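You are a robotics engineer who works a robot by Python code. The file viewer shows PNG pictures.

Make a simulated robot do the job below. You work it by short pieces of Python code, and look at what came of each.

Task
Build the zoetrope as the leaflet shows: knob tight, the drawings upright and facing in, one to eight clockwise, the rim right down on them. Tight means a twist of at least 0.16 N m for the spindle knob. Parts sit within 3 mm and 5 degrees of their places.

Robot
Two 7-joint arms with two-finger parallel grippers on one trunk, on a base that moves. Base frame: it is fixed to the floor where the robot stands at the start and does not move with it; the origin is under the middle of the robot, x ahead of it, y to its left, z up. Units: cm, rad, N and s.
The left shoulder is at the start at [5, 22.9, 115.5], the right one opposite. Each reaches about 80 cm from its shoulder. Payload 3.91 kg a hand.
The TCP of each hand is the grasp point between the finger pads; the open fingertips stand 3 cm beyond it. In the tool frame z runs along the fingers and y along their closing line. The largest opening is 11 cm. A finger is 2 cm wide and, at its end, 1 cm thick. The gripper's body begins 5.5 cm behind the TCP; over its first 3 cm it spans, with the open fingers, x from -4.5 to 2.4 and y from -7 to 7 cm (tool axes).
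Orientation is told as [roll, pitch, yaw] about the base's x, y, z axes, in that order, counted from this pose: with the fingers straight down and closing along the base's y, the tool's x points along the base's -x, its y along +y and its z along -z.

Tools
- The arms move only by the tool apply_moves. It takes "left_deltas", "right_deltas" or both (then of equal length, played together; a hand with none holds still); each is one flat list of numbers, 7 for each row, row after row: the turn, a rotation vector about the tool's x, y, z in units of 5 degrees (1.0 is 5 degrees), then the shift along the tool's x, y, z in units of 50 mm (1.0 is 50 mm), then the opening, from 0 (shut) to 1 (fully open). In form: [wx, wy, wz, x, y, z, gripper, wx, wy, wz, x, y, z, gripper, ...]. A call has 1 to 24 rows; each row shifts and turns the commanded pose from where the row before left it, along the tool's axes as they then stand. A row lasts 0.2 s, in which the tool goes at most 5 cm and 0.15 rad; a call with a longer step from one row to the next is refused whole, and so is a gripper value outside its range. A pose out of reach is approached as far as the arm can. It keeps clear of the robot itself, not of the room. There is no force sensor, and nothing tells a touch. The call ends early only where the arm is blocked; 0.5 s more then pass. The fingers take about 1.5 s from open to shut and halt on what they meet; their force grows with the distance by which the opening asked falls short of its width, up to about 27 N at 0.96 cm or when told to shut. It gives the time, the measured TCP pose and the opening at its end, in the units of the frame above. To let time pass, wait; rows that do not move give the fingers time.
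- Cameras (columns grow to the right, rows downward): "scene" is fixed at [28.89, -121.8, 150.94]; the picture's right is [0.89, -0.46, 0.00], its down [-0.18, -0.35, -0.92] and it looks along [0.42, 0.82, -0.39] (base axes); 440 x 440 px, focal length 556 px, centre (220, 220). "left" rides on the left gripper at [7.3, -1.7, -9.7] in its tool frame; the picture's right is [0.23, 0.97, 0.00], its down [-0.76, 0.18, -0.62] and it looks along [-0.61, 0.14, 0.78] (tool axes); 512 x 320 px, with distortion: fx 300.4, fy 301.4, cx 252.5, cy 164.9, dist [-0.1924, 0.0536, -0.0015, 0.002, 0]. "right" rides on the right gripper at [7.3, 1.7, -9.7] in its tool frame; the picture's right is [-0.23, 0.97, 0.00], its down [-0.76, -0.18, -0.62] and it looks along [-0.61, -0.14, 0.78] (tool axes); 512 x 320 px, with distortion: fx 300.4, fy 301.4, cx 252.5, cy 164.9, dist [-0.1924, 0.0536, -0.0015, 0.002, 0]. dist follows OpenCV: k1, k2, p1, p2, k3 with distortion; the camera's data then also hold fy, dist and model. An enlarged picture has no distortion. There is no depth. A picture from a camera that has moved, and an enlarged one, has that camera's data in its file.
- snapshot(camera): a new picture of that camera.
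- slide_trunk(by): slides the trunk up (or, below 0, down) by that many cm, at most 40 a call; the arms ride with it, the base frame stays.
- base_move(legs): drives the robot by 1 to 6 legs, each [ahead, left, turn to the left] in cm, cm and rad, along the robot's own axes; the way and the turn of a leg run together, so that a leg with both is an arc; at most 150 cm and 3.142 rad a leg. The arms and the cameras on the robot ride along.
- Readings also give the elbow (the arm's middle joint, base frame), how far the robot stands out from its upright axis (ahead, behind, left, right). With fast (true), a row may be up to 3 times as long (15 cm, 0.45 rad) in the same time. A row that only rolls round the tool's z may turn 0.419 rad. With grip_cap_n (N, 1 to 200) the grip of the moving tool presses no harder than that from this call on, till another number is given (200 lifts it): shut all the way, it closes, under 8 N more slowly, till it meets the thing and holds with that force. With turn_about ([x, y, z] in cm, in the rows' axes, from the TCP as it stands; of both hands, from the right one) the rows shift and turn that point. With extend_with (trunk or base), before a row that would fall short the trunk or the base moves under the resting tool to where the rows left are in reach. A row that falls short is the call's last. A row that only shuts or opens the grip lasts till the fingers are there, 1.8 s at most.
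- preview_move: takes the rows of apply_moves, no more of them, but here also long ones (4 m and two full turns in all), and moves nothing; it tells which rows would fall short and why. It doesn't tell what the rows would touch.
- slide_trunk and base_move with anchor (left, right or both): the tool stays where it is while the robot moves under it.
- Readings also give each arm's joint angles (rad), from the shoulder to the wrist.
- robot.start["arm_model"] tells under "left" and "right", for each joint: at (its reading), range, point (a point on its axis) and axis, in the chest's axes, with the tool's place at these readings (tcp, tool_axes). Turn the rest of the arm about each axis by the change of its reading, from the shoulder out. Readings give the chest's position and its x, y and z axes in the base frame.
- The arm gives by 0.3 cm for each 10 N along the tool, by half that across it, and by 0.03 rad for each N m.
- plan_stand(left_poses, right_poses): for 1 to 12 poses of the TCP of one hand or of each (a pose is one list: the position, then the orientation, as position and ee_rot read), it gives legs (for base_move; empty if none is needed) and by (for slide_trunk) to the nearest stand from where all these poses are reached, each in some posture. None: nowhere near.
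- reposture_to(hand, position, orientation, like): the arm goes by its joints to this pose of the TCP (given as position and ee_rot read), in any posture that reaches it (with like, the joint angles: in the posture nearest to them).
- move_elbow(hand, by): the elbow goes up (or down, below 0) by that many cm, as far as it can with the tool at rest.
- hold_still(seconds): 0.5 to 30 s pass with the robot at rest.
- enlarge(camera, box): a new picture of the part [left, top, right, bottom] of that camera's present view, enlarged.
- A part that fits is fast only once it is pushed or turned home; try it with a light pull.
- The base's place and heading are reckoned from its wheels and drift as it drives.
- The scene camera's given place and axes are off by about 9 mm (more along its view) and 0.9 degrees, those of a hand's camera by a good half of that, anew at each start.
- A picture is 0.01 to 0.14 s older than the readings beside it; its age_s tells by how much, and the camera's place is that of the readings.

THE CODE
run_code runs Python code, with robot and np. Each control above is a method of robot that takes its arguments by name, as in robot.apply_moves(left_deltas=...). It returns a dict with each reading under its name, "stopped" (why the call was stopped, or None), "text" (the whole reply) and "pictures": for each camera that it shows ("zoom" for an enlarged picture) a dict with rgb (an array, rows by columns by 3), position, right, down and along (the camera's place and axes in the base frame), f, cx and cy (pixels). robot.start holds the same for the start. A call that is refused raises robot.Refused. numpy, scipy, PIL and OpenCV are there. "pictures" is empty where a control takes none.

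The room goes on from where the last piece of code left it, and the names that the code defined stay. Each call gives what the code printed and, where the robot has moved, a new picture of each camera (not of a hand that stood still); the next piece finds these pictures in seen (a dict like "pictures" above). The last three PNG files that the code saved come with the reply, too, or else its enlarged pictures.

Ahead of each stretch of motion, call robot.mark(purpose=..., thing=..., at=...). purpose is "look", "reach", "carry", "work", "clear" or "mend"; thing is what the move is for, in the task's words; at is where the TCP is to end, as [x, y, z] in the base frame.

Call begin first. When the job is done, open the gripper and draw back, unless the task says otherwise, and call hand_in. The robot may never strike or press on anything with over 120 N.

Request:
begin()

```text
The code runs in /workdir/runs/start0.
t: 0.0
left_position: [41.36, 22.83, 108.56]
left_ee_rot: [-0.003, -0.001, -0.001]
left_grip_width: 10.99
left_joint angles: [1.747, 0.93, -1.395, 1.92, 1.785, -1.829, 1.028]
left_elbow: [24.8, 46.45, 119.46]
right_position: [39.64, -12.43, 116.83]
right_ee_rot: [0.003, 0.0, -0.002]
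right_grip_width: 10.98
right_joint angles: [1.901, 0.597, -1.318, 1.778, -1.192, 1.927, -1.854]
right_elbow: [30.22, -38.8, 124.61]
trunk travel left (down, up): [-37.5, 12.8]
robot x, y, heading: [-0.09, 0.11, 0.003]
stands out: [46.0, 29.5, 53.1, 45.2]
chest position: [-0.05, 0.01, 115.52]
chest axes: [[1.0, 0.0, 0.0], [0.0, 1.0, 0.0], [0.0, 0.0, 1.0]]
at 0 s; pictures: scene, right, left
```

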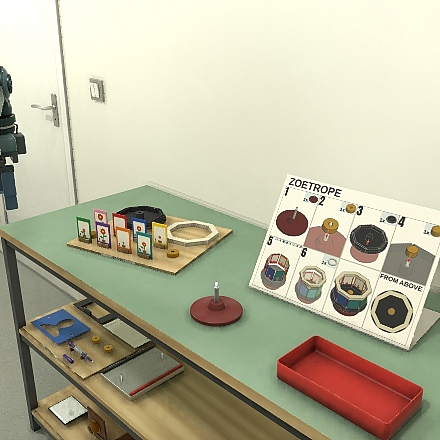

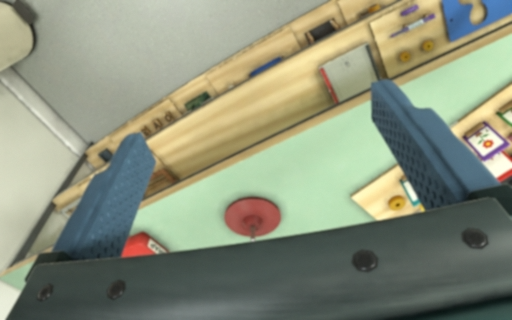

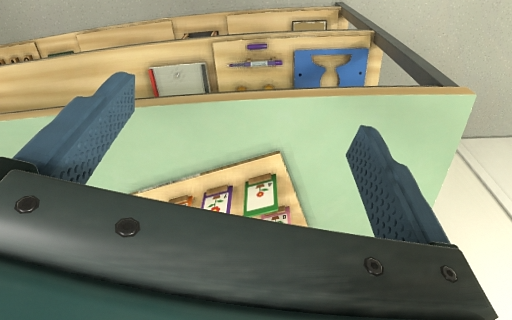

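```python
import numpy as np
from PIL import Image
print(robot.start.keys())
for k,v in robot.start['pictures'].items():
    print(k,{a:b for a,b in v.items() if a!='rgb'})
print(robot.start['arm_model'])
r=robot.enlarge(camera='scene',box=[245,165,440,360]); Image.fromarray(r['pictures']['zoom']['rgb']).save('a.png')
print({a:b for a,b in r['pictures']['zoom'].items() if a!='rgb'}, r['pictures']['zoom']['rgb'].shape)
r=robot.enlarge(camera='scene',box=[60,150,240,330]); Image.fromarray(r['pictures']['zoom']['rgb']).save('b.png')
print(r['text'])
```

```text
dict_keys(['stopped', 'text', 't', 'left_position', 'left_ee_rot', 'left_grip_width', 'left_joint angles', 'left_elbow', 'right_position', 'right_ee_rot', 'right_grip_width', 'right_joint angles', 'right_elbow', 'trunk travel left (down, up)', 'robot x, y, heading', 'stands out', 'chest position', 'chest axes', 'pictures', 'arm_model'])
scene {'position': array([  28.89, -121.8 ,  150.94]), 'right': array([ 0.8894, -0.4571,  0.    ]), 'down': array([-0.1793, -0.3489, -0.9198]), 'along': array([ 0.4205,  0.8181, -0.3923]), 'f': 556.0, 'cx': 220.0, 'cy': 220.0, 'age_s': 0.075}
right {'position': array([ 32.53, -10.76, 126.49]), 'right': array([2.296e-01, 9.732e-01, 9.000e-04]), 'down': array([ 0.7608, -0.1801,  0.6236]), 'along': array([ 0.6071, -0.1424, -0.7817]), 'f': 300.4, 'cx': 252.5, 'cy': 164.9, 'fy': 301.4, 'dist': array([-0.1924,  0.0536, -0.0015,  0.002 ,  0.    ]), 'model': 'radial', 'age_s': 0.033}
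left {'position': array([ 33.95,  21.  , 118.16]), 'right': array([-0.2275,  0.9738, -0.0028]), 'down': array([0.7614, 0.1797, 0.6229]), 'along': array([ 0.6071,  0.1396, -0.7822]), 'f': 300.4, 'cx': 252.5, 'cy': 164.9, 'fy': 301.4, 'dist': array([-0.1924,  0.0536, -0.0015,  0.002 ,  0.    ]), 'model': 'radial', 'age_s': 0.045}
{'left': {'at': [1.74655, 0.93044, -1.39452, 1.92056, 1.7853, -1.82858, 1.02748], 'range': [[-1.15192, 2.96706], [-0.40143, 2.56563], [-2.56563, 2.56563], [0.03491, 2.51327], [-2.86234, 2.86234], [-2.00713, 2.00713], [-3.00197, 3.00197]], 'point': [[5.0, 16.46, 0.0], [5.0, 22.9, 0.0], [10.47, 30.36, 0.97], [24.73, 46.58, 3.86], [31.15, 39.74, 6.73], [41.34, 22.87, 11.95], [41.34, 22.86, 6.45]], 'axis': [[0.0, -1.0, 0.0], [-0.1749, 0.0, 0.9846], [-0.5882, -0.8019, -0.1045], [0.3106, -0.1048, -0.9447], [-0.4999, 0.8273, -0.2561], [-0.856, -0.5169, 0.0012], [0.0004, 0.0016, 1.0]], 'slides': [False, False, False, False, False, False, False], 'tcp': [41.34, 22.84, -7.05], 'tool_axes': [[-1.0, 0.0001, 0.0004], [0.0001, 1.0, -0.0016], [-0.0004, -0.0016, -1.0]]}, 'right': {'at': [1.90049, 0.59638, -1.31737, 1.77779, -1.19154, 1.92649, -1.85406], 'range': [[-1.15192, 2.96706], [-0.40143, 2.56563], [-2.56563, 2.56563], [0.03491, 2.51327], [-2.86234, 2.86234], [-2.00713, 2.00713], [-3.00197, 3.00197]], 'point': [[5.0, -16.46, 0.0], [5.0, -22.9, 0.0], [12.28, -28.12, 2.49], [30.13, -38.71, 9.13], [34.37, -30.84, 13.18], [39.73, -12.5, 20.31], [39.74, -12.49, 14.81]], 'axis': [[0.0, -1.0, 0.0], [0.3238, 0.0, -0.9461], [0.7828, -0.5616, 0.2679], [-0.4467, -0.2075, 0.8703], [0.263, 0.8993, 0.3494], [-0.9598, 0.2808, -0.0003], [0.0006, 0.0011, -1.0]], 'slides': [False, False, False, False, False, False, False], 'tcp': [39.75, -12.48, 1.31], 'tool_axes': [[-1.0, 0.0013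, -0.0006], [0.0013, 1.0, 0.0011], [0.0006, 0.0011, -1.0]]}}
{'position': array([  28.89, -121.8 ,  150.94]), 'right': array([ 0.8894, -0.4571,  0.    ]), 'down': array([-0.1793, -0.3489, -0.9198]), 'along': array([ 0.4205,  0.8181, -0.3923]), 'f': 1254.6, 'cx': -56.4, 'cy': 124.1, 'age_s': 0.075} (440, 440, 3)
2.44 times; it has an f, cx and cy of its own
at 0 s; pictures: a.png, b.png
```

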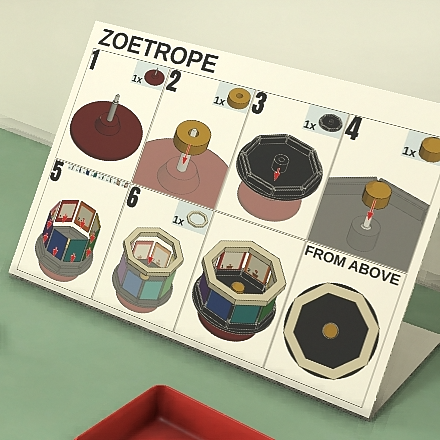

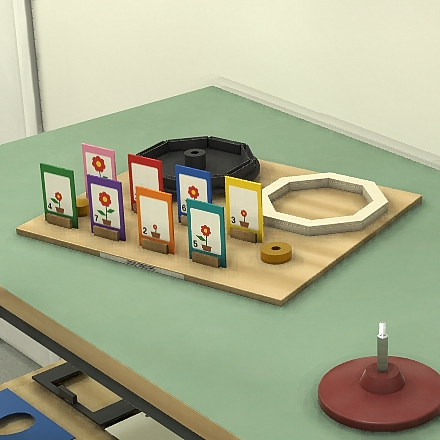

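```python
def zoom(cam,box,name=None,scale=2):
    r=robot.enlarge(camera=cam,box=list(box)); z=r['pictures']['zoom']
    im=Image.fromarray(z['rgb'])
    if name:
        im.resize((im.width*scale,im.height*scale),Image.LANCZOS).save(name)
    return z
zoom('scene',[275,180,355,260],'a.png')
zoom('scene',[345,195,440,290],'b.png')
zoom('scene',[255,225,345,315],'c.png')
```

```text
at 0 s; pictures: a.png, b.png, c.png
```

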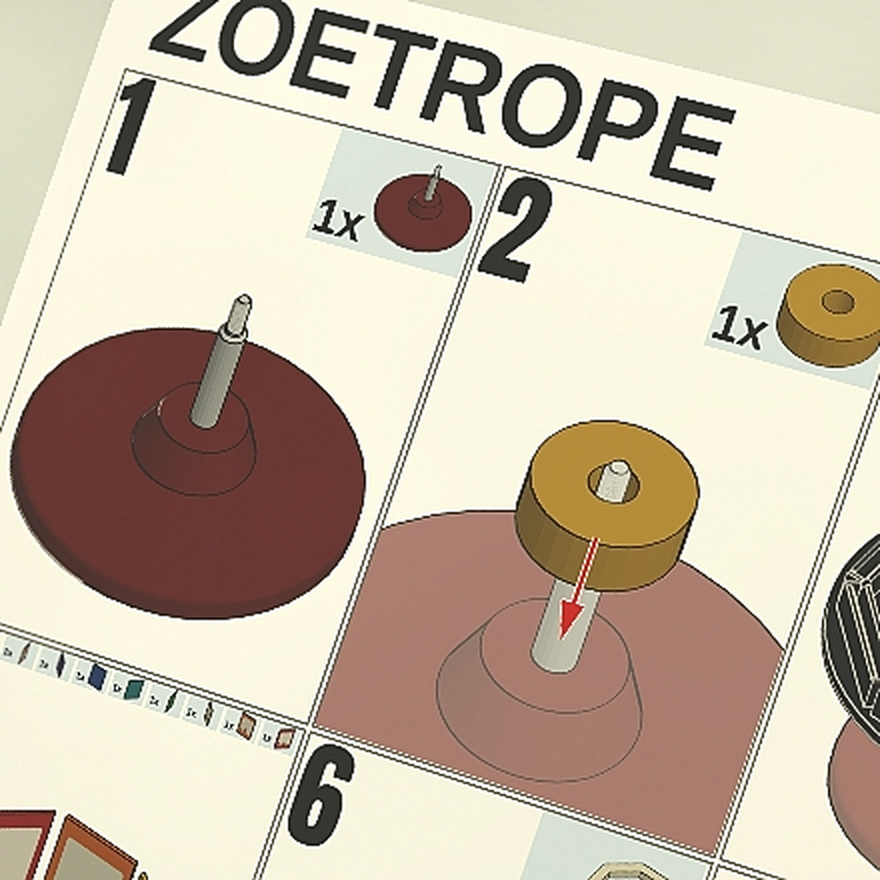

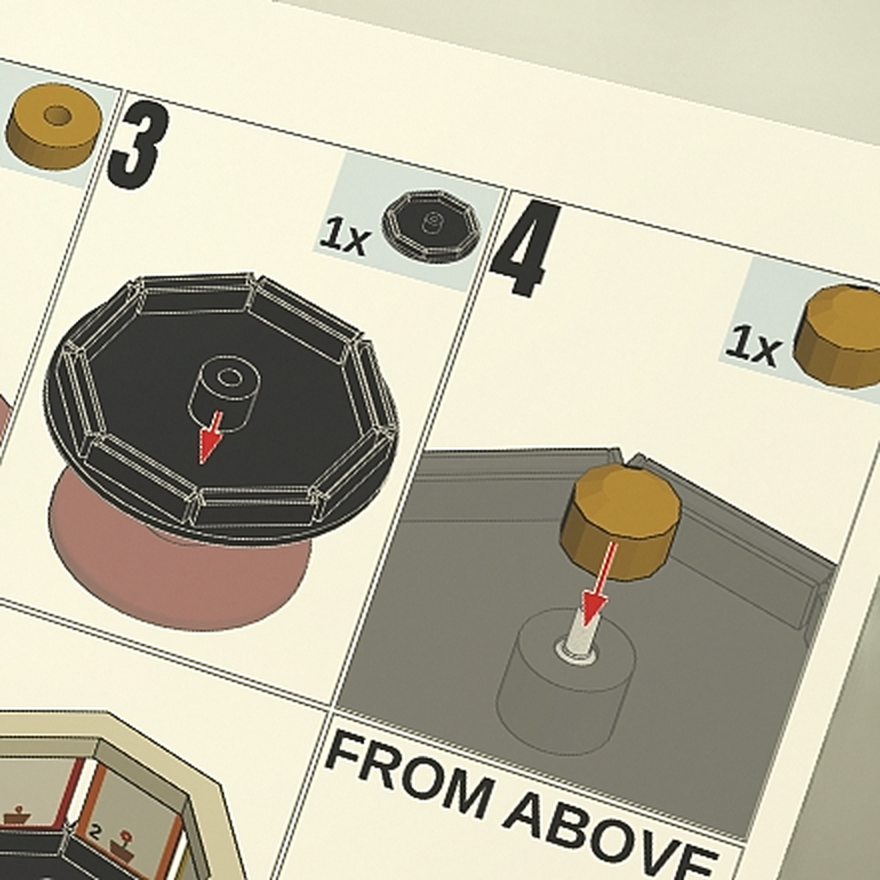

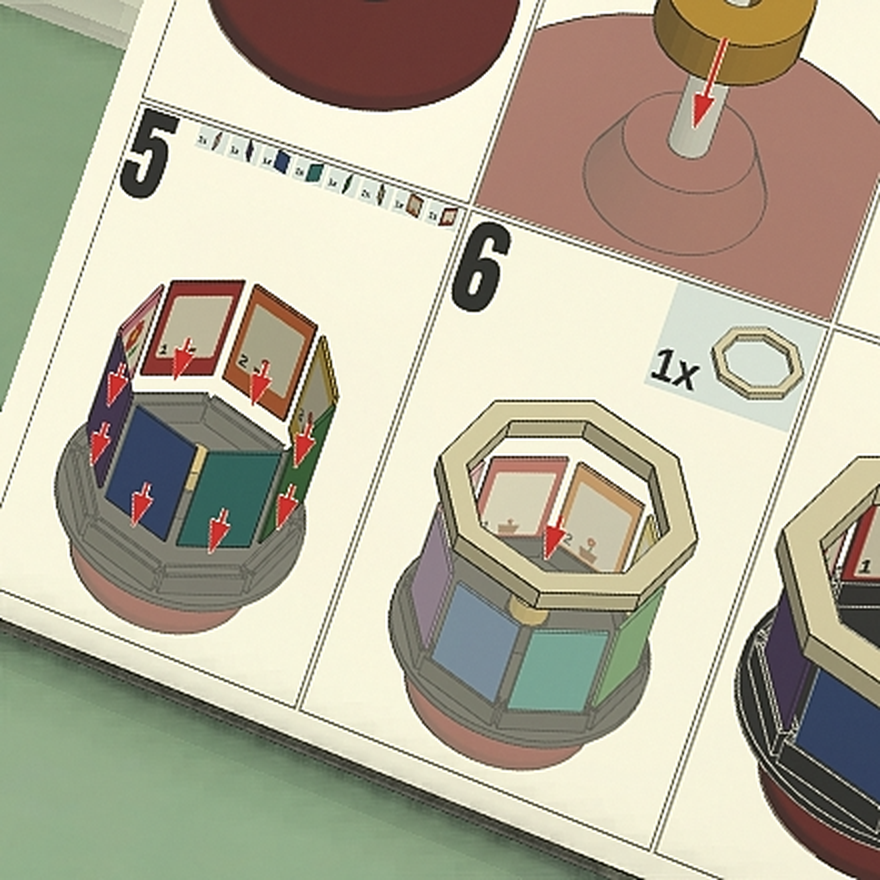

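```python
zoom('scene',[325,250,425,350],'a.png')
zoom('scene',[70,195,150,275],'b.png')
zoom('scene',[115,195,195,275],'c.png')
```

```text
at 0 s; pictures: a.png, b.png, c.png
```

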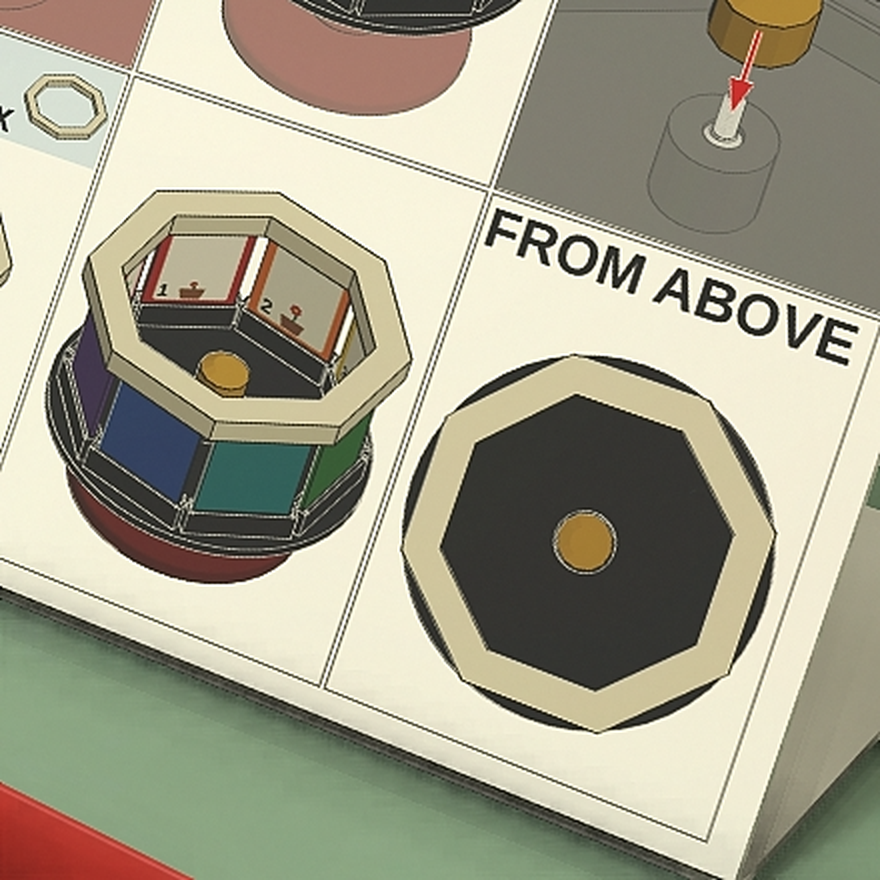

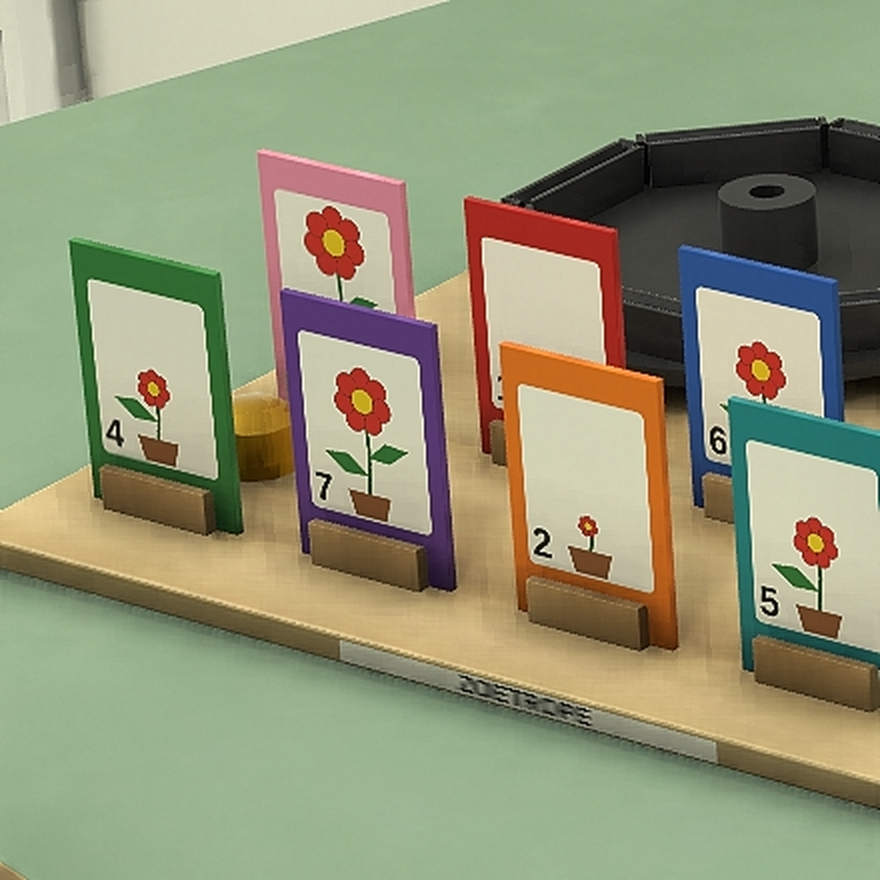

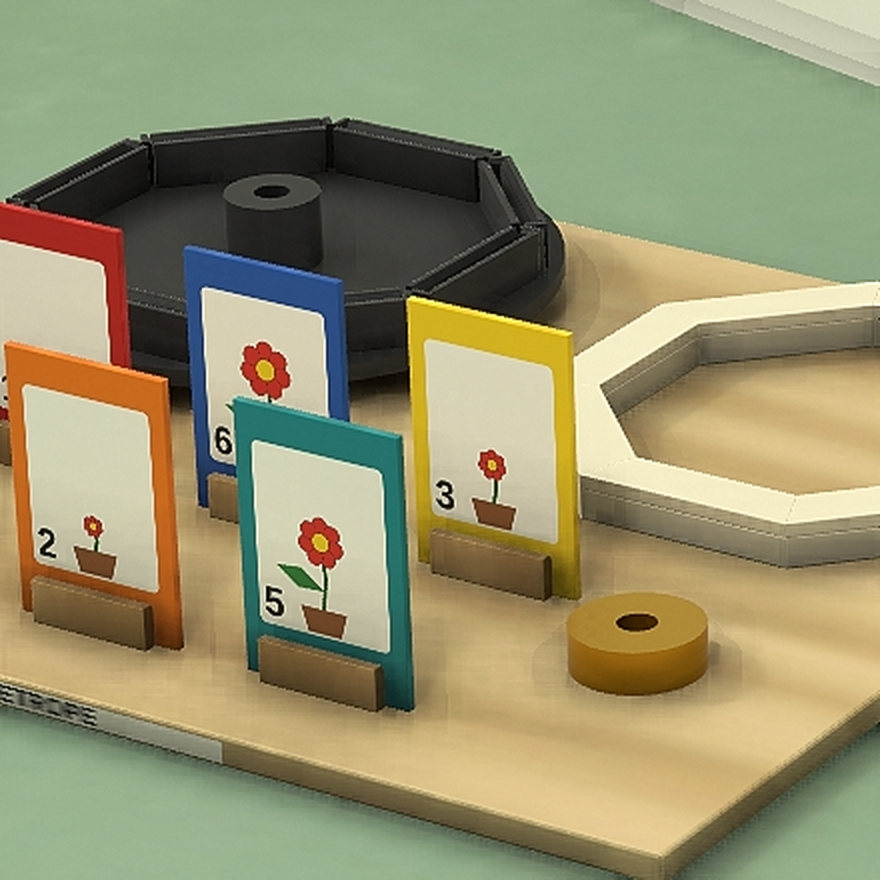

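```python
import cv2
from scipy.spatial.transform import Rotation as Rot
from scipy.optimize import least_squares
def ray(p,u,v):
    if 'dist' in p and p.get('dist') is not None and np.any(p['dist']):
        K=np.array([[p['f'],0,p['cx']],[0,p.get('fy',p['f']),p['cy']],[0,0,1]])
        x,y=cv2.undistortPointsIter(np.array([[[u,v]]],float),K,np.array(p['dist'],float),None,None,(3,100,1e-9))[0,0]
    else:
        x=(u-p['cx'])/p['f']; y=(v-p['cy'])/p.get('fy',p['f'])
    d=np.array(p['along'])+x*np.array(p['right'])+y*np.array(p['down'])
    return np.array(p['position'],float), d/np.linalg.norm(d)
def proj(p,X):
    X=np.atleast_2d(np.array(X,float))-p['position']
    z=X@p['along']; x=X@p['right']/z; y=X@p['down']/z
    if 'dist' in p and p.get('dist') is not None and np.any(p['dist']):
        k1,k2,p1,p2,k3=p['dist']; r2=x*x+y*y; c=1+k1*r2+k2*r2**2+k3*r2**3
        x,y=x*c+2*p1*x*y+p2*(r2+2*x*x), y*c+p1*(r2+2*y*y)+2*p2*x*y
    return np.stack([p['cx']+p['f']*x,p['cy']+p.get('fy',p['f'])*y],1)
def onz(p,u,v,z):
    o,d=ray(p,u,v); return o+d*(z-o[2])/d[2]
def tri(*rays):
    A=np.zeros((3,3));b=np.zeros(3)
    for o,d in rays:
        M=np.eye(3)-np.outer(d,d);A+=M;b+=M@o
    X=np.linalg.solve(A,b)
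    return X,[round(float(np.linalg.norm(np.cross(X-o,d))),3) for o,d in rays]
np.set_printoptions(precision=3,suppress=True,linewidth=160)
S0=robot.start['pictures']
zR1=zoom('right',[202,170,302,270],'a.png',2); print(zR1['rgb'].shape,{a:b for a,b in zR1.items() if a!='rgb'})
zR2=zoom('right',[340,70,512,242],'b.png',2)
zL1=zoom('left',[140,130,320,250],'c.png',2);print(zL1['rgb'].shape,{a:b for a,b in zL1.items() if a!='rgb'})
```

```text
(320, 512, 3) {'position': array([ 32.53, -10.76, 126.49]), 'right': array([0.23 , 0.973, 0.001]), 'down': array([ 0.761, -0.18 ,  0.624]), 'along': array([ 0.607, -0.142, -0.782]), 'f': 931.5, 'cx': 258.1, 'cy': -15.7, 'age_s': 0.033}
(320, 512, 3) {'position': array([ 33.95,  21.  , 118.16]), 'right': array([-0.228,  0.974, -0.003]), 'down': array([0.761, 0.18 , 0.623]), 'along': array([ 0.607,  0.14 , -0.782]), 'f': 770.1, 'cx': 318.7, 'cy': 91.8, 'age_s': 0.045}
at 0 s; pictures: a.png, b.png, c.png
```

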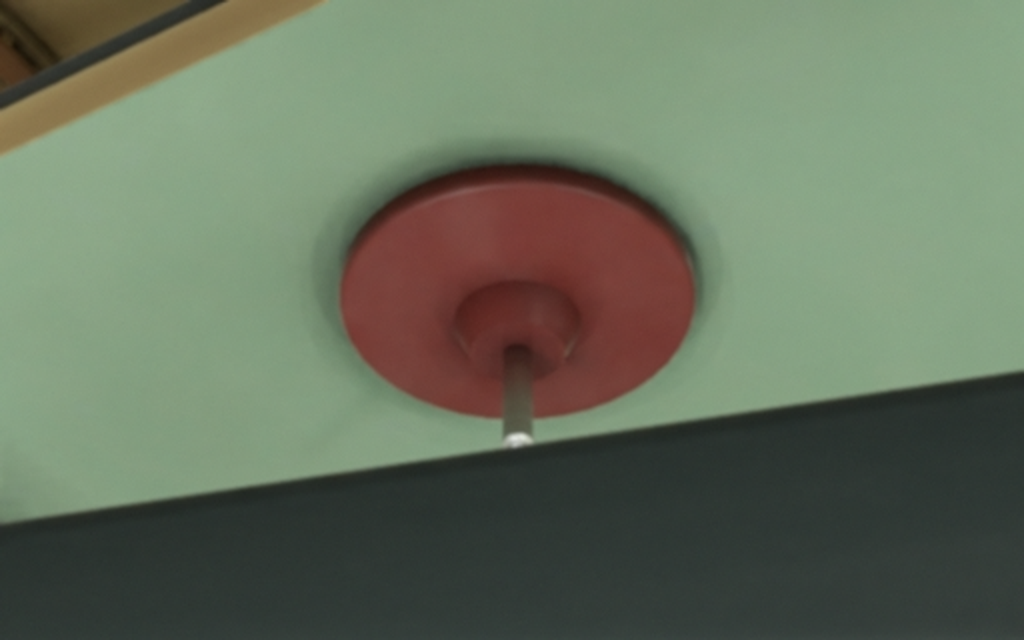

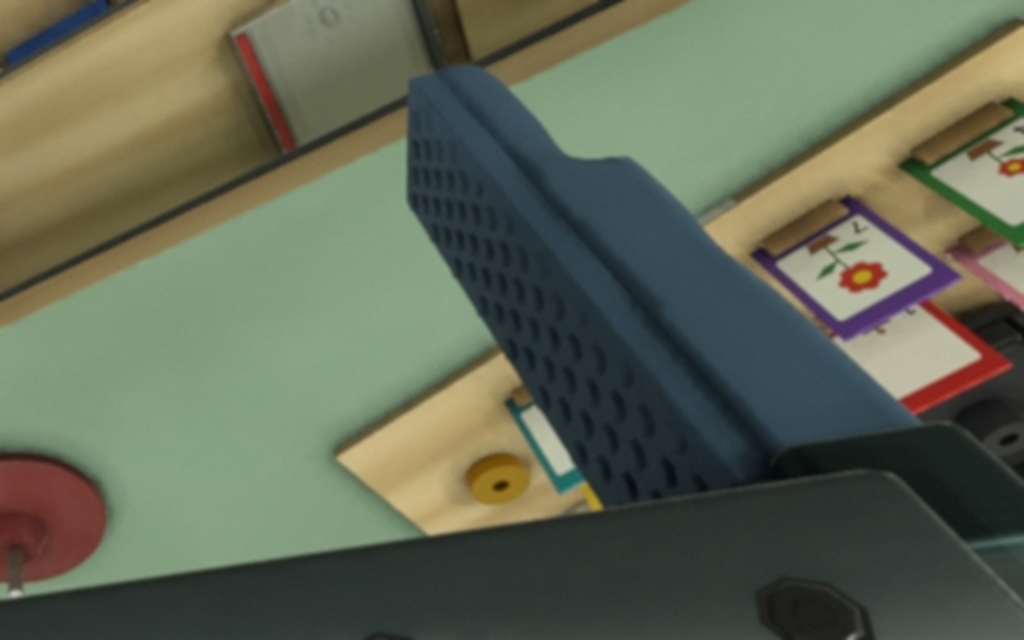

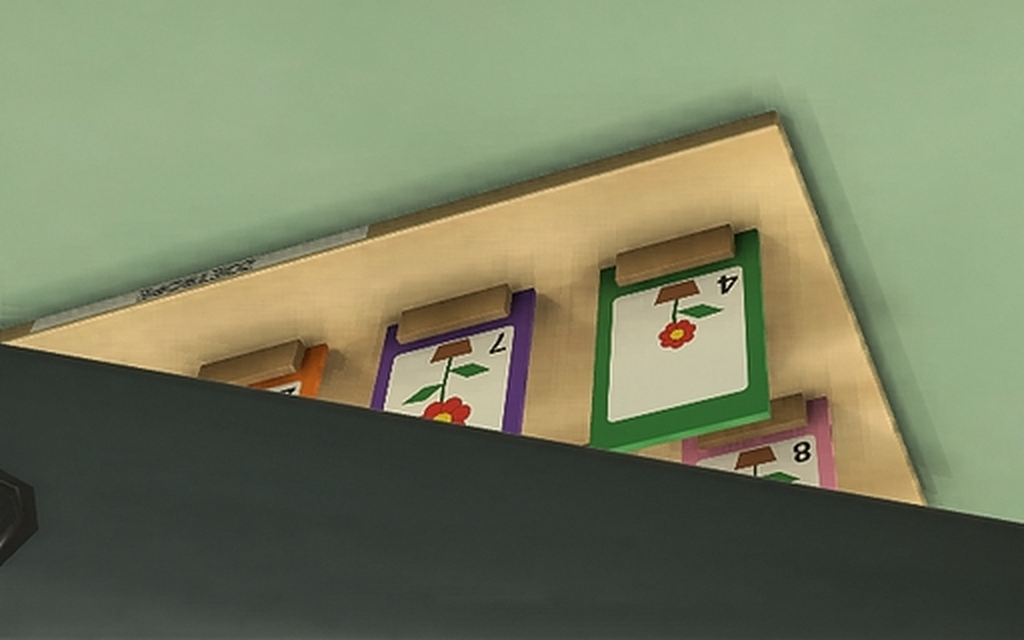

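```python
zb=zoom('scene',[70,195,150,275]); zc=zoom('scene',[115,195,195,275]); zT=zoom('scene',[60,150,240,330])
zB=zoom('scene',[180,265,255,340],'a.png'); zRim=zoom('scene',[155,195,235,275],'b.png'); zT2=zoom('scene',[60,195,140,275],'c.png')
def R2(p,u,v): return ray(p,u/2,v/2)
print('green TL', tri(R2(zb,70,240),R2(zL1,771,417)))
print('green TR', tri(R2(zb,219,274),R2(zL1,590,445)))
print('green BL', tri(R2(zb,95,497),R2(zL1,758,230)))
print('purple TL', tri(R2(zb,281,291),R2(zR2,961,277)))
print('purple TR', tri(R2(zb,437,325),R2(zR2,845,338)))
print('purple BL', tri(R2(zb,303,552),R2(zR2,851,197),R2(zL1,535,289)))
print('red TL', tri(R2(zb,465,199),R2(zR2,1011,366)))
print('washer hole', tri(R2(zc,636,622),R2(zR2,501,486)))
print('tray corner', tri(R2(zc,662,853),R2(zR2,337,459)))
print('hub hole', tri(R2(zc,270,191),R2(zR2,1008,438)))
print('tray corner2', tri(ray(zT,16,228),R2(zL1,777,125)))
```

```text
green TL (array([61.113, 30.824, 89.298]), [1.645, 1.645])
green TR (array([63.795, 26.564, 89.17 ]), [1.375, 1.375])
green BL (array([61.243, 31.074, 81.505]), [1.651, 1.651])
purple TL (array([65.124, 25.03 , 89.278]), [1.634, 1.634])
purple TR (array([68.035, 21.148, 89.147]), [1.524, 1.524])
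purple BL (array([65.537, 25.143, 82.088]), [2.219, 1.272, 0.969])
red TL (array([71.132, 28.822, 89.518]), [1.723, 1.723])
washer hole (array([81.939,  8.701, 83.108]), [1.65, 1.65])
tray corner (array([78.59 , -0.964, 81.814]), [1.574, 1.574])
hub hole (array([81.596, 35.261, 85.471]), [1.714, 1.714])
tray corner2 (array([57.572, 30.658, 81.295]), [1.554, 1.554])
at 0 s; pictures: a.png, b.png, c.png
```

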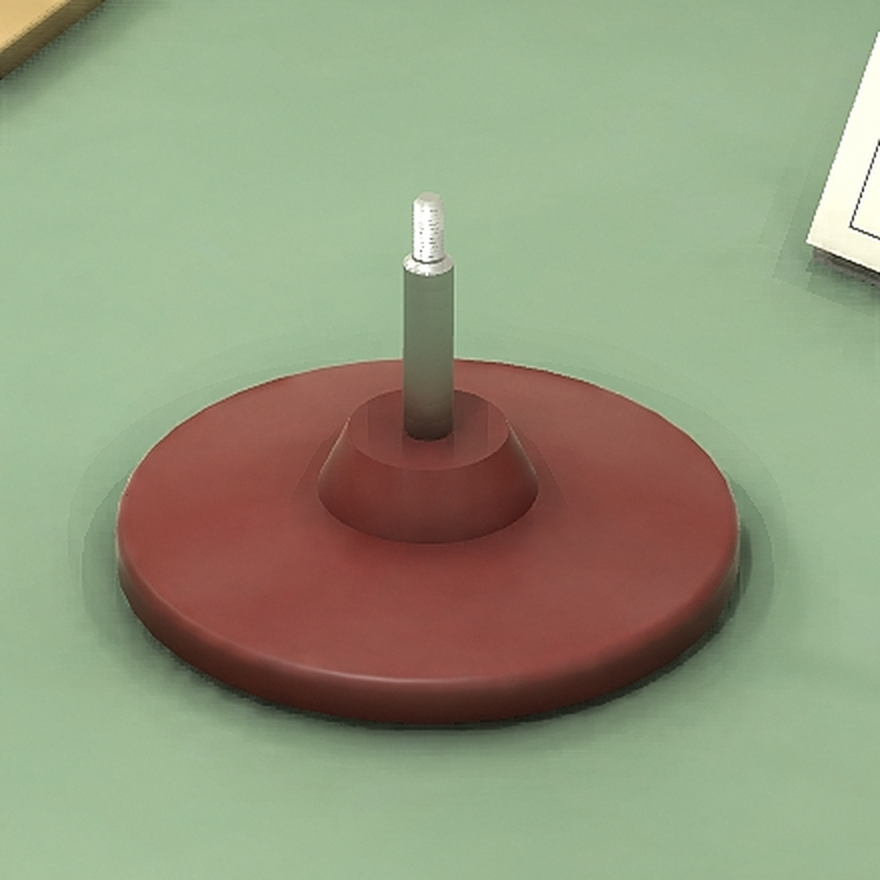

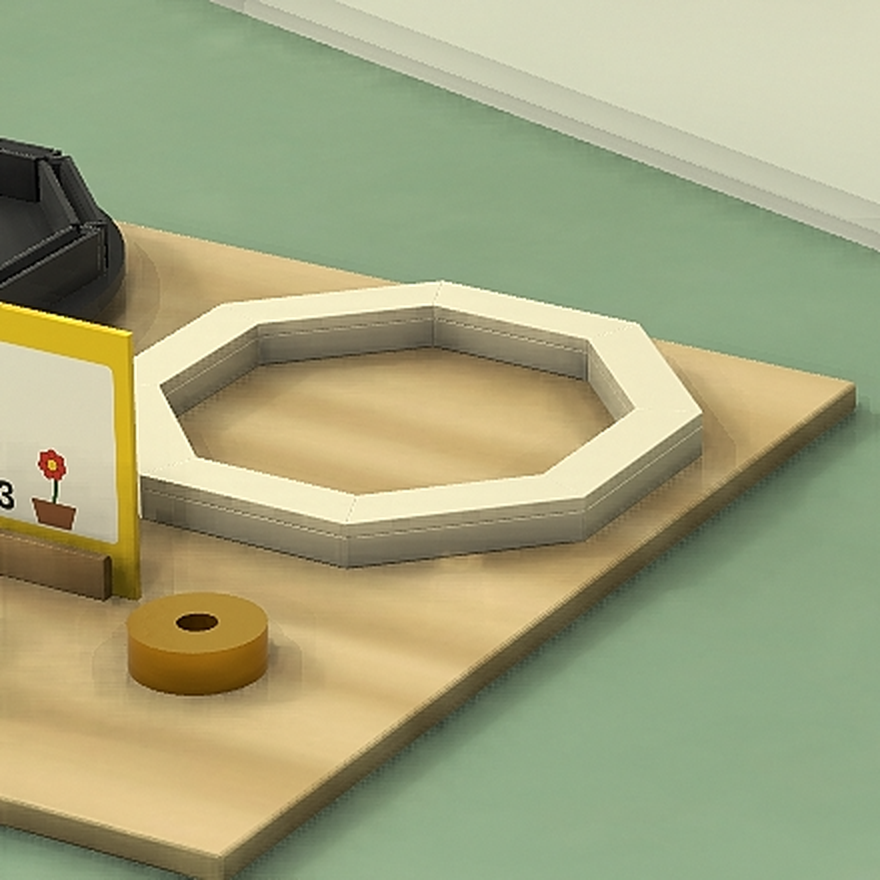

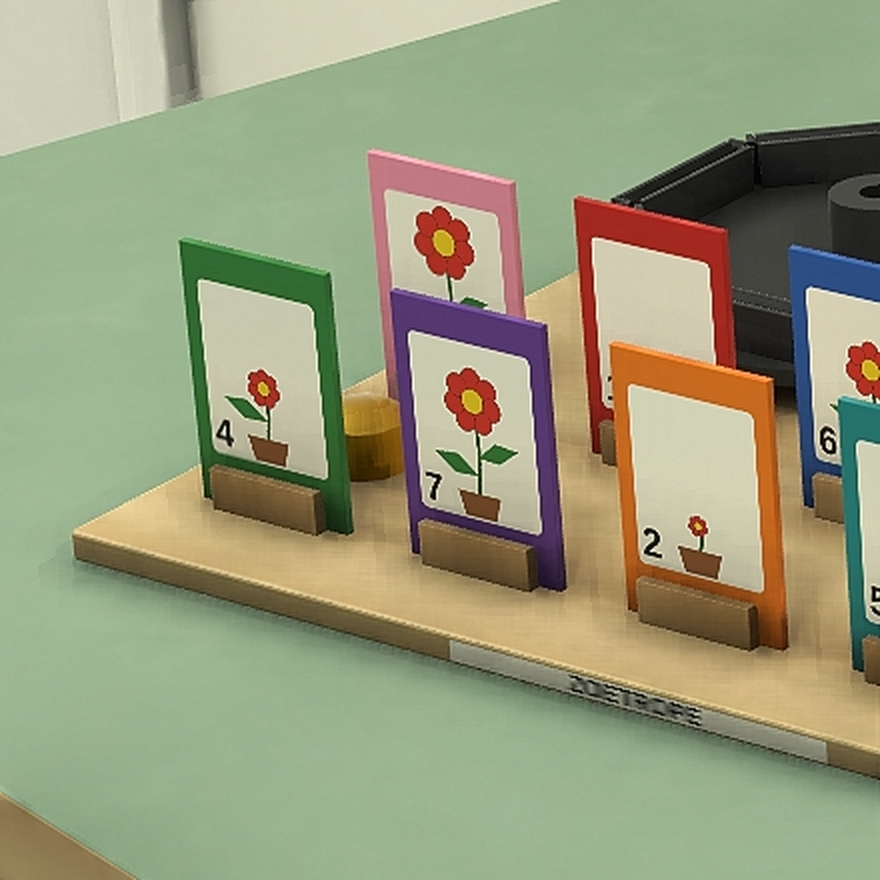

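```python
def corr(p,d):
    q=dict(p); R=np.stack([p['right'],p['down'],p['along']],1)
    U,_,Vt=np.linalg.svd(R); R=U@Vt
    q['position']=np.array(p['position'])+R@d[:3]; R=R@Rot.from_rotvec(d[3:]).as_matrix()
    q['right'],q['down'],q['along']=R[:,0],R[:,1],R[:,2]; return q
obs=[]
def O(name,cam,p,u,v,s=2): obs.append((name,cam,p,np.array([u/s,v/s])))
O('gTL','scene',zb,70,240);O('gTL','left',zL1,771,417)
O('gTR','scene',zb,219,274);O('gTR','left',zL1,590,445)
O('gBL','scene',zb,95,497);O('gBL','left',zL1,758,230)
O('pTL','scene',zb,281,291);O('pTL','right',zR2,961,277)
O('pTR','scene',zb,437,325);O('pTR','right',zR2,845,338)
O('pBL','scene',zb,303,552);O('pBL','right',zR2,851,197);O('pBL','left',zL1,535,289)
O('rTL','scene',zb,465,199);O('rTL','right',zR2,1011,366)
O('wash','scene',zc,636,622);O('wash','right',zR2,501,486)
O('t1','scene',zRim,221,855);O('t1','right',zR2,337,459)
O('hub','scene',zc,270,191);O('hub','right',zR2,1008,438)
O('t2','scene',zT2,74,533);O('t2','left',zL1,777,125)
O('sp0','scene',zB,428,428);O('sp0','right',zR1,517,354)
O('sp1','scene',zB,428,265);O('sp1','right',zR1,517,443)
O('lab','scene',zT2,450,641);O('lab','left',zL1,367,238)
O('g4','scene',zT2,263,388);O('g4','left',zL1,677,334)
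O('p7','scene',zT2,472,400);O('p7','left',zL1,446,418);O('p7','right',zR2,863,277)
names=sorted({o[0] for o in obs}); cams=['scene','left','right']
X0=np.array([tri(*[ray(o[2],*o[3]) for o in obs if o[0]==n])[0] for n in names])
def res(x):
    D={c:x[6*i:6*i+6] for i,c in enumerate(cams)}; P=dict(zip(names,x[18:].reshape(-1,3))); r=[]
    for n,c,p,uv in obs: r+=list((proj(corr(p,D[c]),P[n])[0]-uv)/1.0)
    for c in cams:
        k=1 if c=='scene' else .55
        r+=list(D[c][:3]/(.6*k))+list(D[c][3:]/(.01*k))
    for a,b in [('t1','t2'),('t2','lab'),('t2','gBL'),('t2','pBL'),('gTL','gTR'),('gTL','pTL'),('pTL','pTR'),('pTL','rTL')]: r.append((P[a][2]-P[b][2])/.05)
    for a,b in [('gTL','gBL'),('pTL','pBL'),('sp0','sp1')]: r+=list((P[a][:2]-P[b][:2])/.08)
    return np.array(r)
s=least_squares(res,np.r_[np.zeros(18),X0.ravel()])
CAL={c:s.x[6*i:6*i+6] for i,c in enumerate(cams)}; print(CAL, s.cost)
P=dict(zip(names,s.x[18:].reshape(-1,3)))
for n in names: print(n,P[n])
zt=P['t2'][2]
sc=lambda p:corr(p,CAL['scene'])
print('tray far corner',onz(sc(zRim),855/2,383/2,zt))
print('tray bottom corner h', [proj(sc(zT2),P['t2']-[0,0,h])[0]*2 for h in (0.6,0.8,1.0)])
for uv in [(2,226),(330,438),(146,185)]: print('table',onz(sc(S0['scene']),*uv,zt-0.8))
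for uv in [(474,92),(250,95),(2,118)]: print('table L',onz(corr(S0['left'],CAL['left']),*uv,zt-0.8))
print('knob',onz(sc(zT2),370/2,412/2,zt+1.7))
for n,uv in dict(redbox=(278,362),redbox2=(315,337),leaf=(249,286),leaf2=(409,350)).items(): print(n,onz(sc(S0['scene']),*uv,zt-0.8+(4 if 'red' in n else 0)))
```

```text
{'scene': array([ 0.166, -0.251,  0.105,  0.013,  0.011,  0.003]), 'left': array([ 0.127,  0.038, -0.194,  0.   , -0.   , -0.007]), 'right': array([-0.119, -0.086,  0.228,  0.005, -0.003,  0.005])} 23.019087418729033
g4 [63.811 29.216 86.24 ]
gBL [62.523 31.495 82.394]
gTL [62.576 31.472 89.948]
gTR [65.235 27.063 89.926]
hub [83.554 36.146 85.812]
lab [65.799 19.903 82.339]
p7 [67.775 23.232 87.354]
pBL [66.485 25.373 82.422]
pTL [66.482 25.35  89.925]
pTR [69.354 21.279 89.906]
rTL [72.773 29.513 89.924]
sp0 [ 80.731 -22.456  84.704]
sp1 [ 80.733 -22.461  88.373]
t1 [79.633 -0.929 82.395]
t2 [58.734 30.915 82.376]
wash [83.208  8.784 83.684]
tray far corner [107.001  17.05   82.376]
tray bottom corner h [array([ 74.151, 552.826]), array([ 74.92 , 559.593]), array([ 75.689, 566.354])]
table [44.011 55.553 81.576]
table [ 79.52  -66.186  81.576]
table [99.369 72.557 81.576]
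table L [41.825 55.419 81.576]
table L [50.894 24.563 81.576]
table L [ 62.72  -13.686  81.576]
knob [67.094 31.232 84.076]
redbox [ 80.116 -49.12   85.576]
redbox2 [ 91.429 -45.669  85.576]
leaf [ 94.043 -14.851  81.576]
leaf2 [109.826 -54.046  81.576]
at 0 s; pictures: none, as the robot has not moved
```

```python
zoom('right',[0,0,256,160],'a.png'); zoom('scene',[0,220,220,440],'b.png'); zoom('scene',[0,40,200,240],'c.png')
pr=corr(S0['right'],CAL['right'])
for uv in [(33,35),(22,2),(25,60),(2,70)]:
    print([onz(pr,*uv,z) for z in (0,15,30)])
poses=[[83.2,8.8,86,0,0,0],[83.5,36.1,87,0,0,0],[67,31.2,86,0,0,0.58],[80.7,-22.5,95,0,0,0],[87,-22.5,96,0,0,1.57],[80.7,-28.5,96,0,0,0],[87,16,86,0,0,-1]]
print(robot.plan_stand(left_poses=poses))
```

```text
[array([  35.238, -112.235,    0.   ]), array([  34.922, -100.195,   15.   ]), array([ 34.605, -88.155,  30.   ])]
[array([  21.91 , -108.598,    0.   ]), array([ 23.177, -96.99 ,  15.   ]), array([ 24.444, -85.382,  30.   ])]
[array([  43.697, -123.638,    0.   ]), array([  42.376, -110.243,   15.   ]), array([ 41.055, -96.849,  30.   ])]
[array([  43.887, -139.397,    0.   ]), array([  42.544, -124.13 ,   15.   ]), array([  41.2  , -108.863,   30.   ])]
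{'stopped': None, 'text': 'legs: [[30.0, -15.0, 0.0], [0.0, 0.0, -0.524]]\nby: 0.0', 'legs': [[30.0, -15.0, 0.0], [0.0, 0.0, -0.524]], 'by': 0.0, 'pictures': {}}
at 0 s; pictures: scene, a.png, b.png, c.png
```

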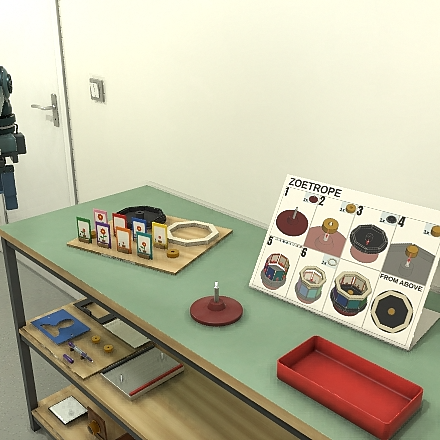

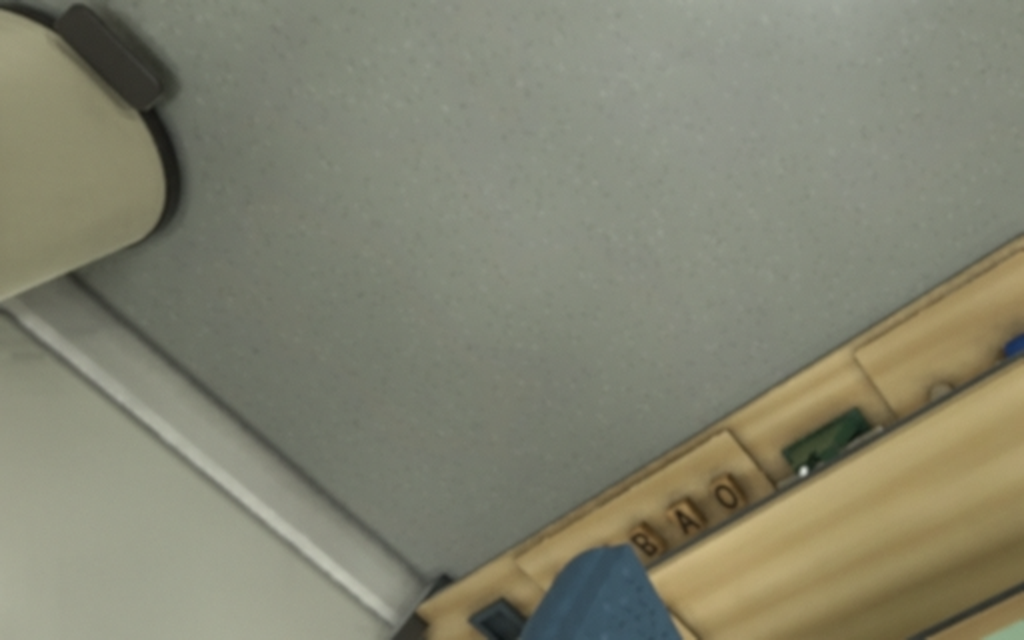

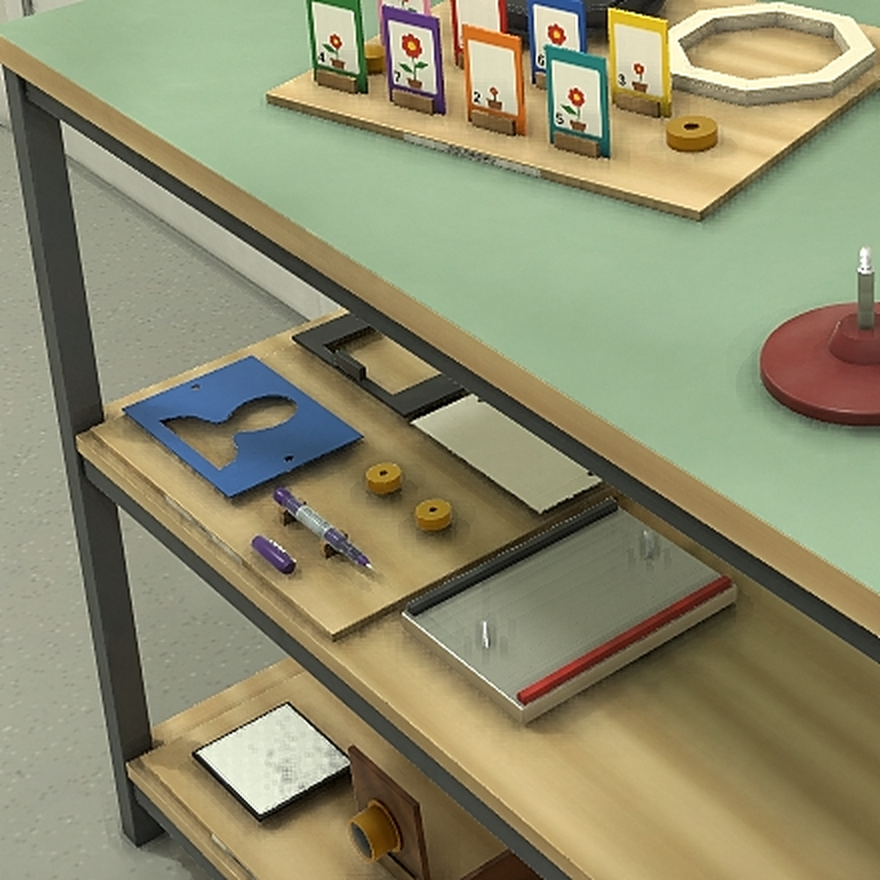

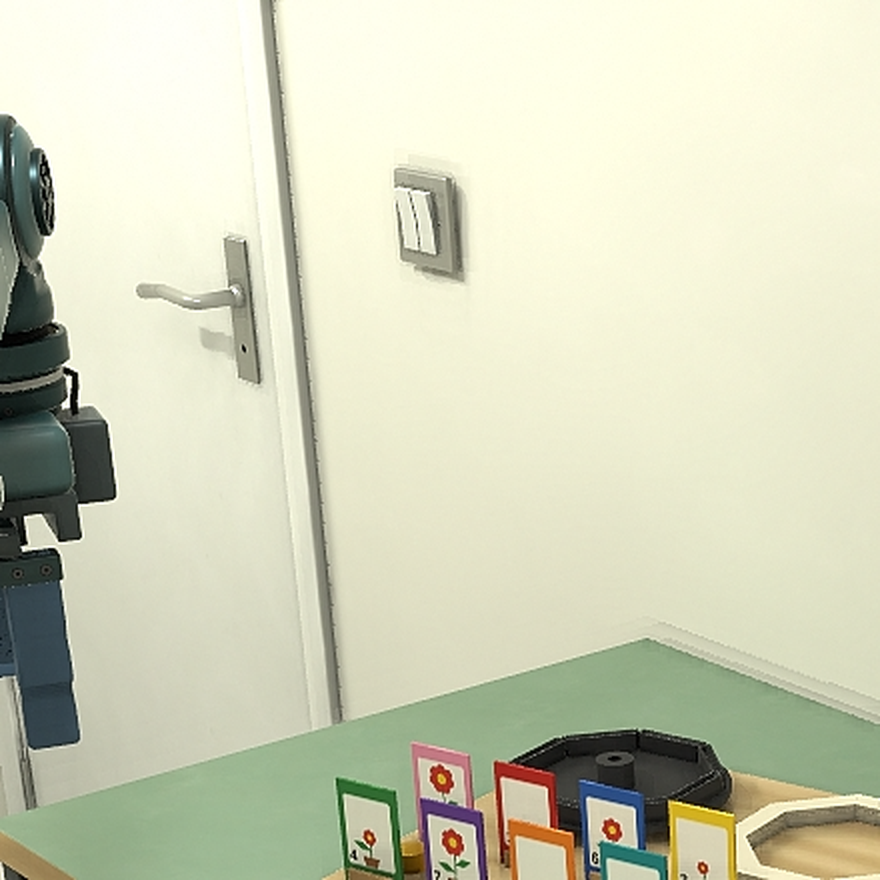

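```python
R0=np.diag([-1.,1,-1])
def RT(rpy): return Rot.from_euler('xyz',rpy).as_matrix()@R0
def RPY(R): return Rot.from_matrix(R@R0).as_euler('xyz')
last=dict(robot.start)
CMD={h:[np.array(last[h+'_position'],float),RT([0,0,0]),1.0] for h in ('left','right')}
def rows_from(poses,start):
    p,R,g=start; rows=[]
    for (q,Q,h) in poses:
        w=Rot.from_matrix(R.T@Q).as_rotvec()/np.radians(5); d=R.T@(q-p)/5
        rows.append(list(w)+list(d)+[float(np.clip(h,0,1))]); p,R=q,Q
    return rows
def path(start,wps,v=4.5,w=0.14,rnd=2.5,ease=True):
    """wps: (pos,[r,p,yaw] with yaw unwrapped,grip); start likewise. Returns poses, one per row."""
    K=np.array([np.r_[a,b,c] for a,b,c in [start]+list(wps)],float)
    T=[0]
    for a,b in zip(K[:-1],K[1:]):
        T.append(T[-1]+max(np.linalg.norm(b[:3]-a[:3])/v,np.linalg.norm(b[3:6]-a[3:6])/w,1e-3))
    T=np.array(T); ts=np.linspace(0,T[-1],600)
    Q=np.stack([np.interp(ts,T,K[:,i]) for i in range(7)],1)
    if len(K)>2 and rnd>0:
        m=max(1,int(rnd/v/T[-1]*600)); m=min(m,299)
        Qp=np.r_[2*Q[0]-Q[m:0:-1],Q,2*Q[-1]-Q[-2:-m-2:-1]]
        Q=np.stack([np.convolve(Qp[:,i],np.ones(2*m+1)/(2*m+1),'valid') for i in range(7)],1)
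    n=1
    while True:
        sp=np.ones(n)
        if ease and n>=3: sp[0]=.55; sp[-1]=.4
        if ease and n>=6: sp[-2]=.75
        if sp.sum()>=T[-1]: break
        n+=1
    tt=np.cumsum(sp)/sp.sum()*T[-1]
    return np.stack([np.interp(tt,ts,Q[:,i]) for i in range(7)],1)
ST={h:np.r_[CMD[h][0],0,0,0,1.0] for h in CMD}
def mkrows(hand,wps,**k):
    s=ST[hand]; Q=path((s[:3],s[3:6],s[6]),wps,**k)
    return Q,rows_from([(q[:3],RT(q[3:6]),q[6]) for q in Q],(s[:3],RT(s[3:6]),s[6]))
def prev(hand,wps,**k):
    Q,rows=mkrows(hand,wps,**k)
    if len(rows)>24:
        s=ST[hand]; idx=np.unique(np.linspace(0,len(Q)-1,24).round().astype(int)); rows=rows_from([(q[:3],RT(q[3:6]),q[6]) for q in Q[idx]],(s[:3],RT(s[3:6]),s[6]))
    r=robot.preview_move(**{hand+'_deltas':[float(x) for row in rows for x in row]}); print(len(Q),'rows:',r['text']); return r
def report(hand,r):
    p=np.array(r[hand+'_position']); e=Rot.from_matrix(RT(r[hand+'_ee_rot'])@RT(ST[hand][3:6]).T).as_rotvec()
    print('t',r['t'],'stop',r['stopped'],'pos',p,'rot',np.array(r[hand+'_ee_rot']),'err',p-ST[hand][:3],e,'grip',r[hand+'_grip_width'],'q',np.array(r[hand+'_joint angles']),'chest',r['chest position'])
def send(hand,Q,rows,**kw):
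    global last
    n=len(rows); nch=-(-n//24); size=-(-n//nch)
    for i in range(0,n,size):
        r=robot.apply_moves(**{hand+'_deltas':[float(x) for row in rows[i:i+size] for x in row]},**kw); last=r
        ST[hand]=np.array(Q[min(i+size,n)-1])
        if r['stopped']: print('STOPPED',r['text']); break
    report(hand,r); return r
def go(hand,wps,kw={},**k):
    Q,rows=mkrows(hand,wps,**k); return send(hand,Q,rows,**kw)
r=prev('right',[([25,-30,106],[0,0.35,0],1)])
```

```text
7 rows: every row is in reach
at 0 s; pictures: scene
```

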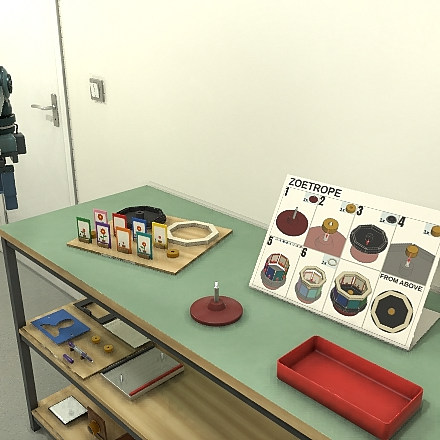

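```python
SC0={}
for k,b in dict(c1=[72,200,146,274],c2=[110,205,184,279],drum=[105,185,179,259],rim=[157,200,231,274],stand=[180,266,254,340]).items(): SC0[k]=zoom('scene',b)
robot.mark(purpose='look',thing="the base's room at the table; idle hand out of the way",at=[25,-30,106])
r=go('right',[([25,-30,106],[0,0.35,0],1)]); print(r['text'])
```

```text
t 1.9 stop None pos [ 25.01 -30.14 106.06] rot [0.003 0.35  0.   ] err [ 0.01 -0.14  0.06] [ 0.003  0.    -0.001] grip 10.98 q [ 1.845  1.372 -1.538  2.297 -1.023  1.95  -2.105] chest [-0.05, 0.02, 115.57]
t: 1.9
left_position: [41.36, 22.84, 108.56]
left_ee_rot: [-0.003, -0.001, -0.001]
left_grip_width: 10.99
left_joint angles: [1.745, 0.93, -1.395, 1.922, 1.784, -1.827, 1.028]
left_elbow: [24.8, 46.45, 119.46]
right_position: [25.01, -30.14, 106.06]
right_ee_rot: [0.003, 0.35, 0.0]
right_grip_width: 10.98
right_joint angles: [1.845, 1.372, -1.538, 2.297, -1.023, 1.95, -2.105]
right_elbow: [12.7, -52.53, 117.75]
right joints allow a turn about the tool's z of: [5.061, -0.873]
trunk travel left (down, up): [-37.5, 12.8]
robot x, y, heading: [-0.09, 0.11, 0.003]
stands out: [46.0, 29.5, 53.1, 59.1]
chest position: [-0.05, 0.02, 115.57]
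chest axes: [[1.0, 0.0, 0.0], [0.0, 1.0, -0.0001], [0.0, 0.0001, 1.0]]
at 2 s; pictures: scene, right, 028_zoom.png, 029_zoom.png, 030_zoom.png
```

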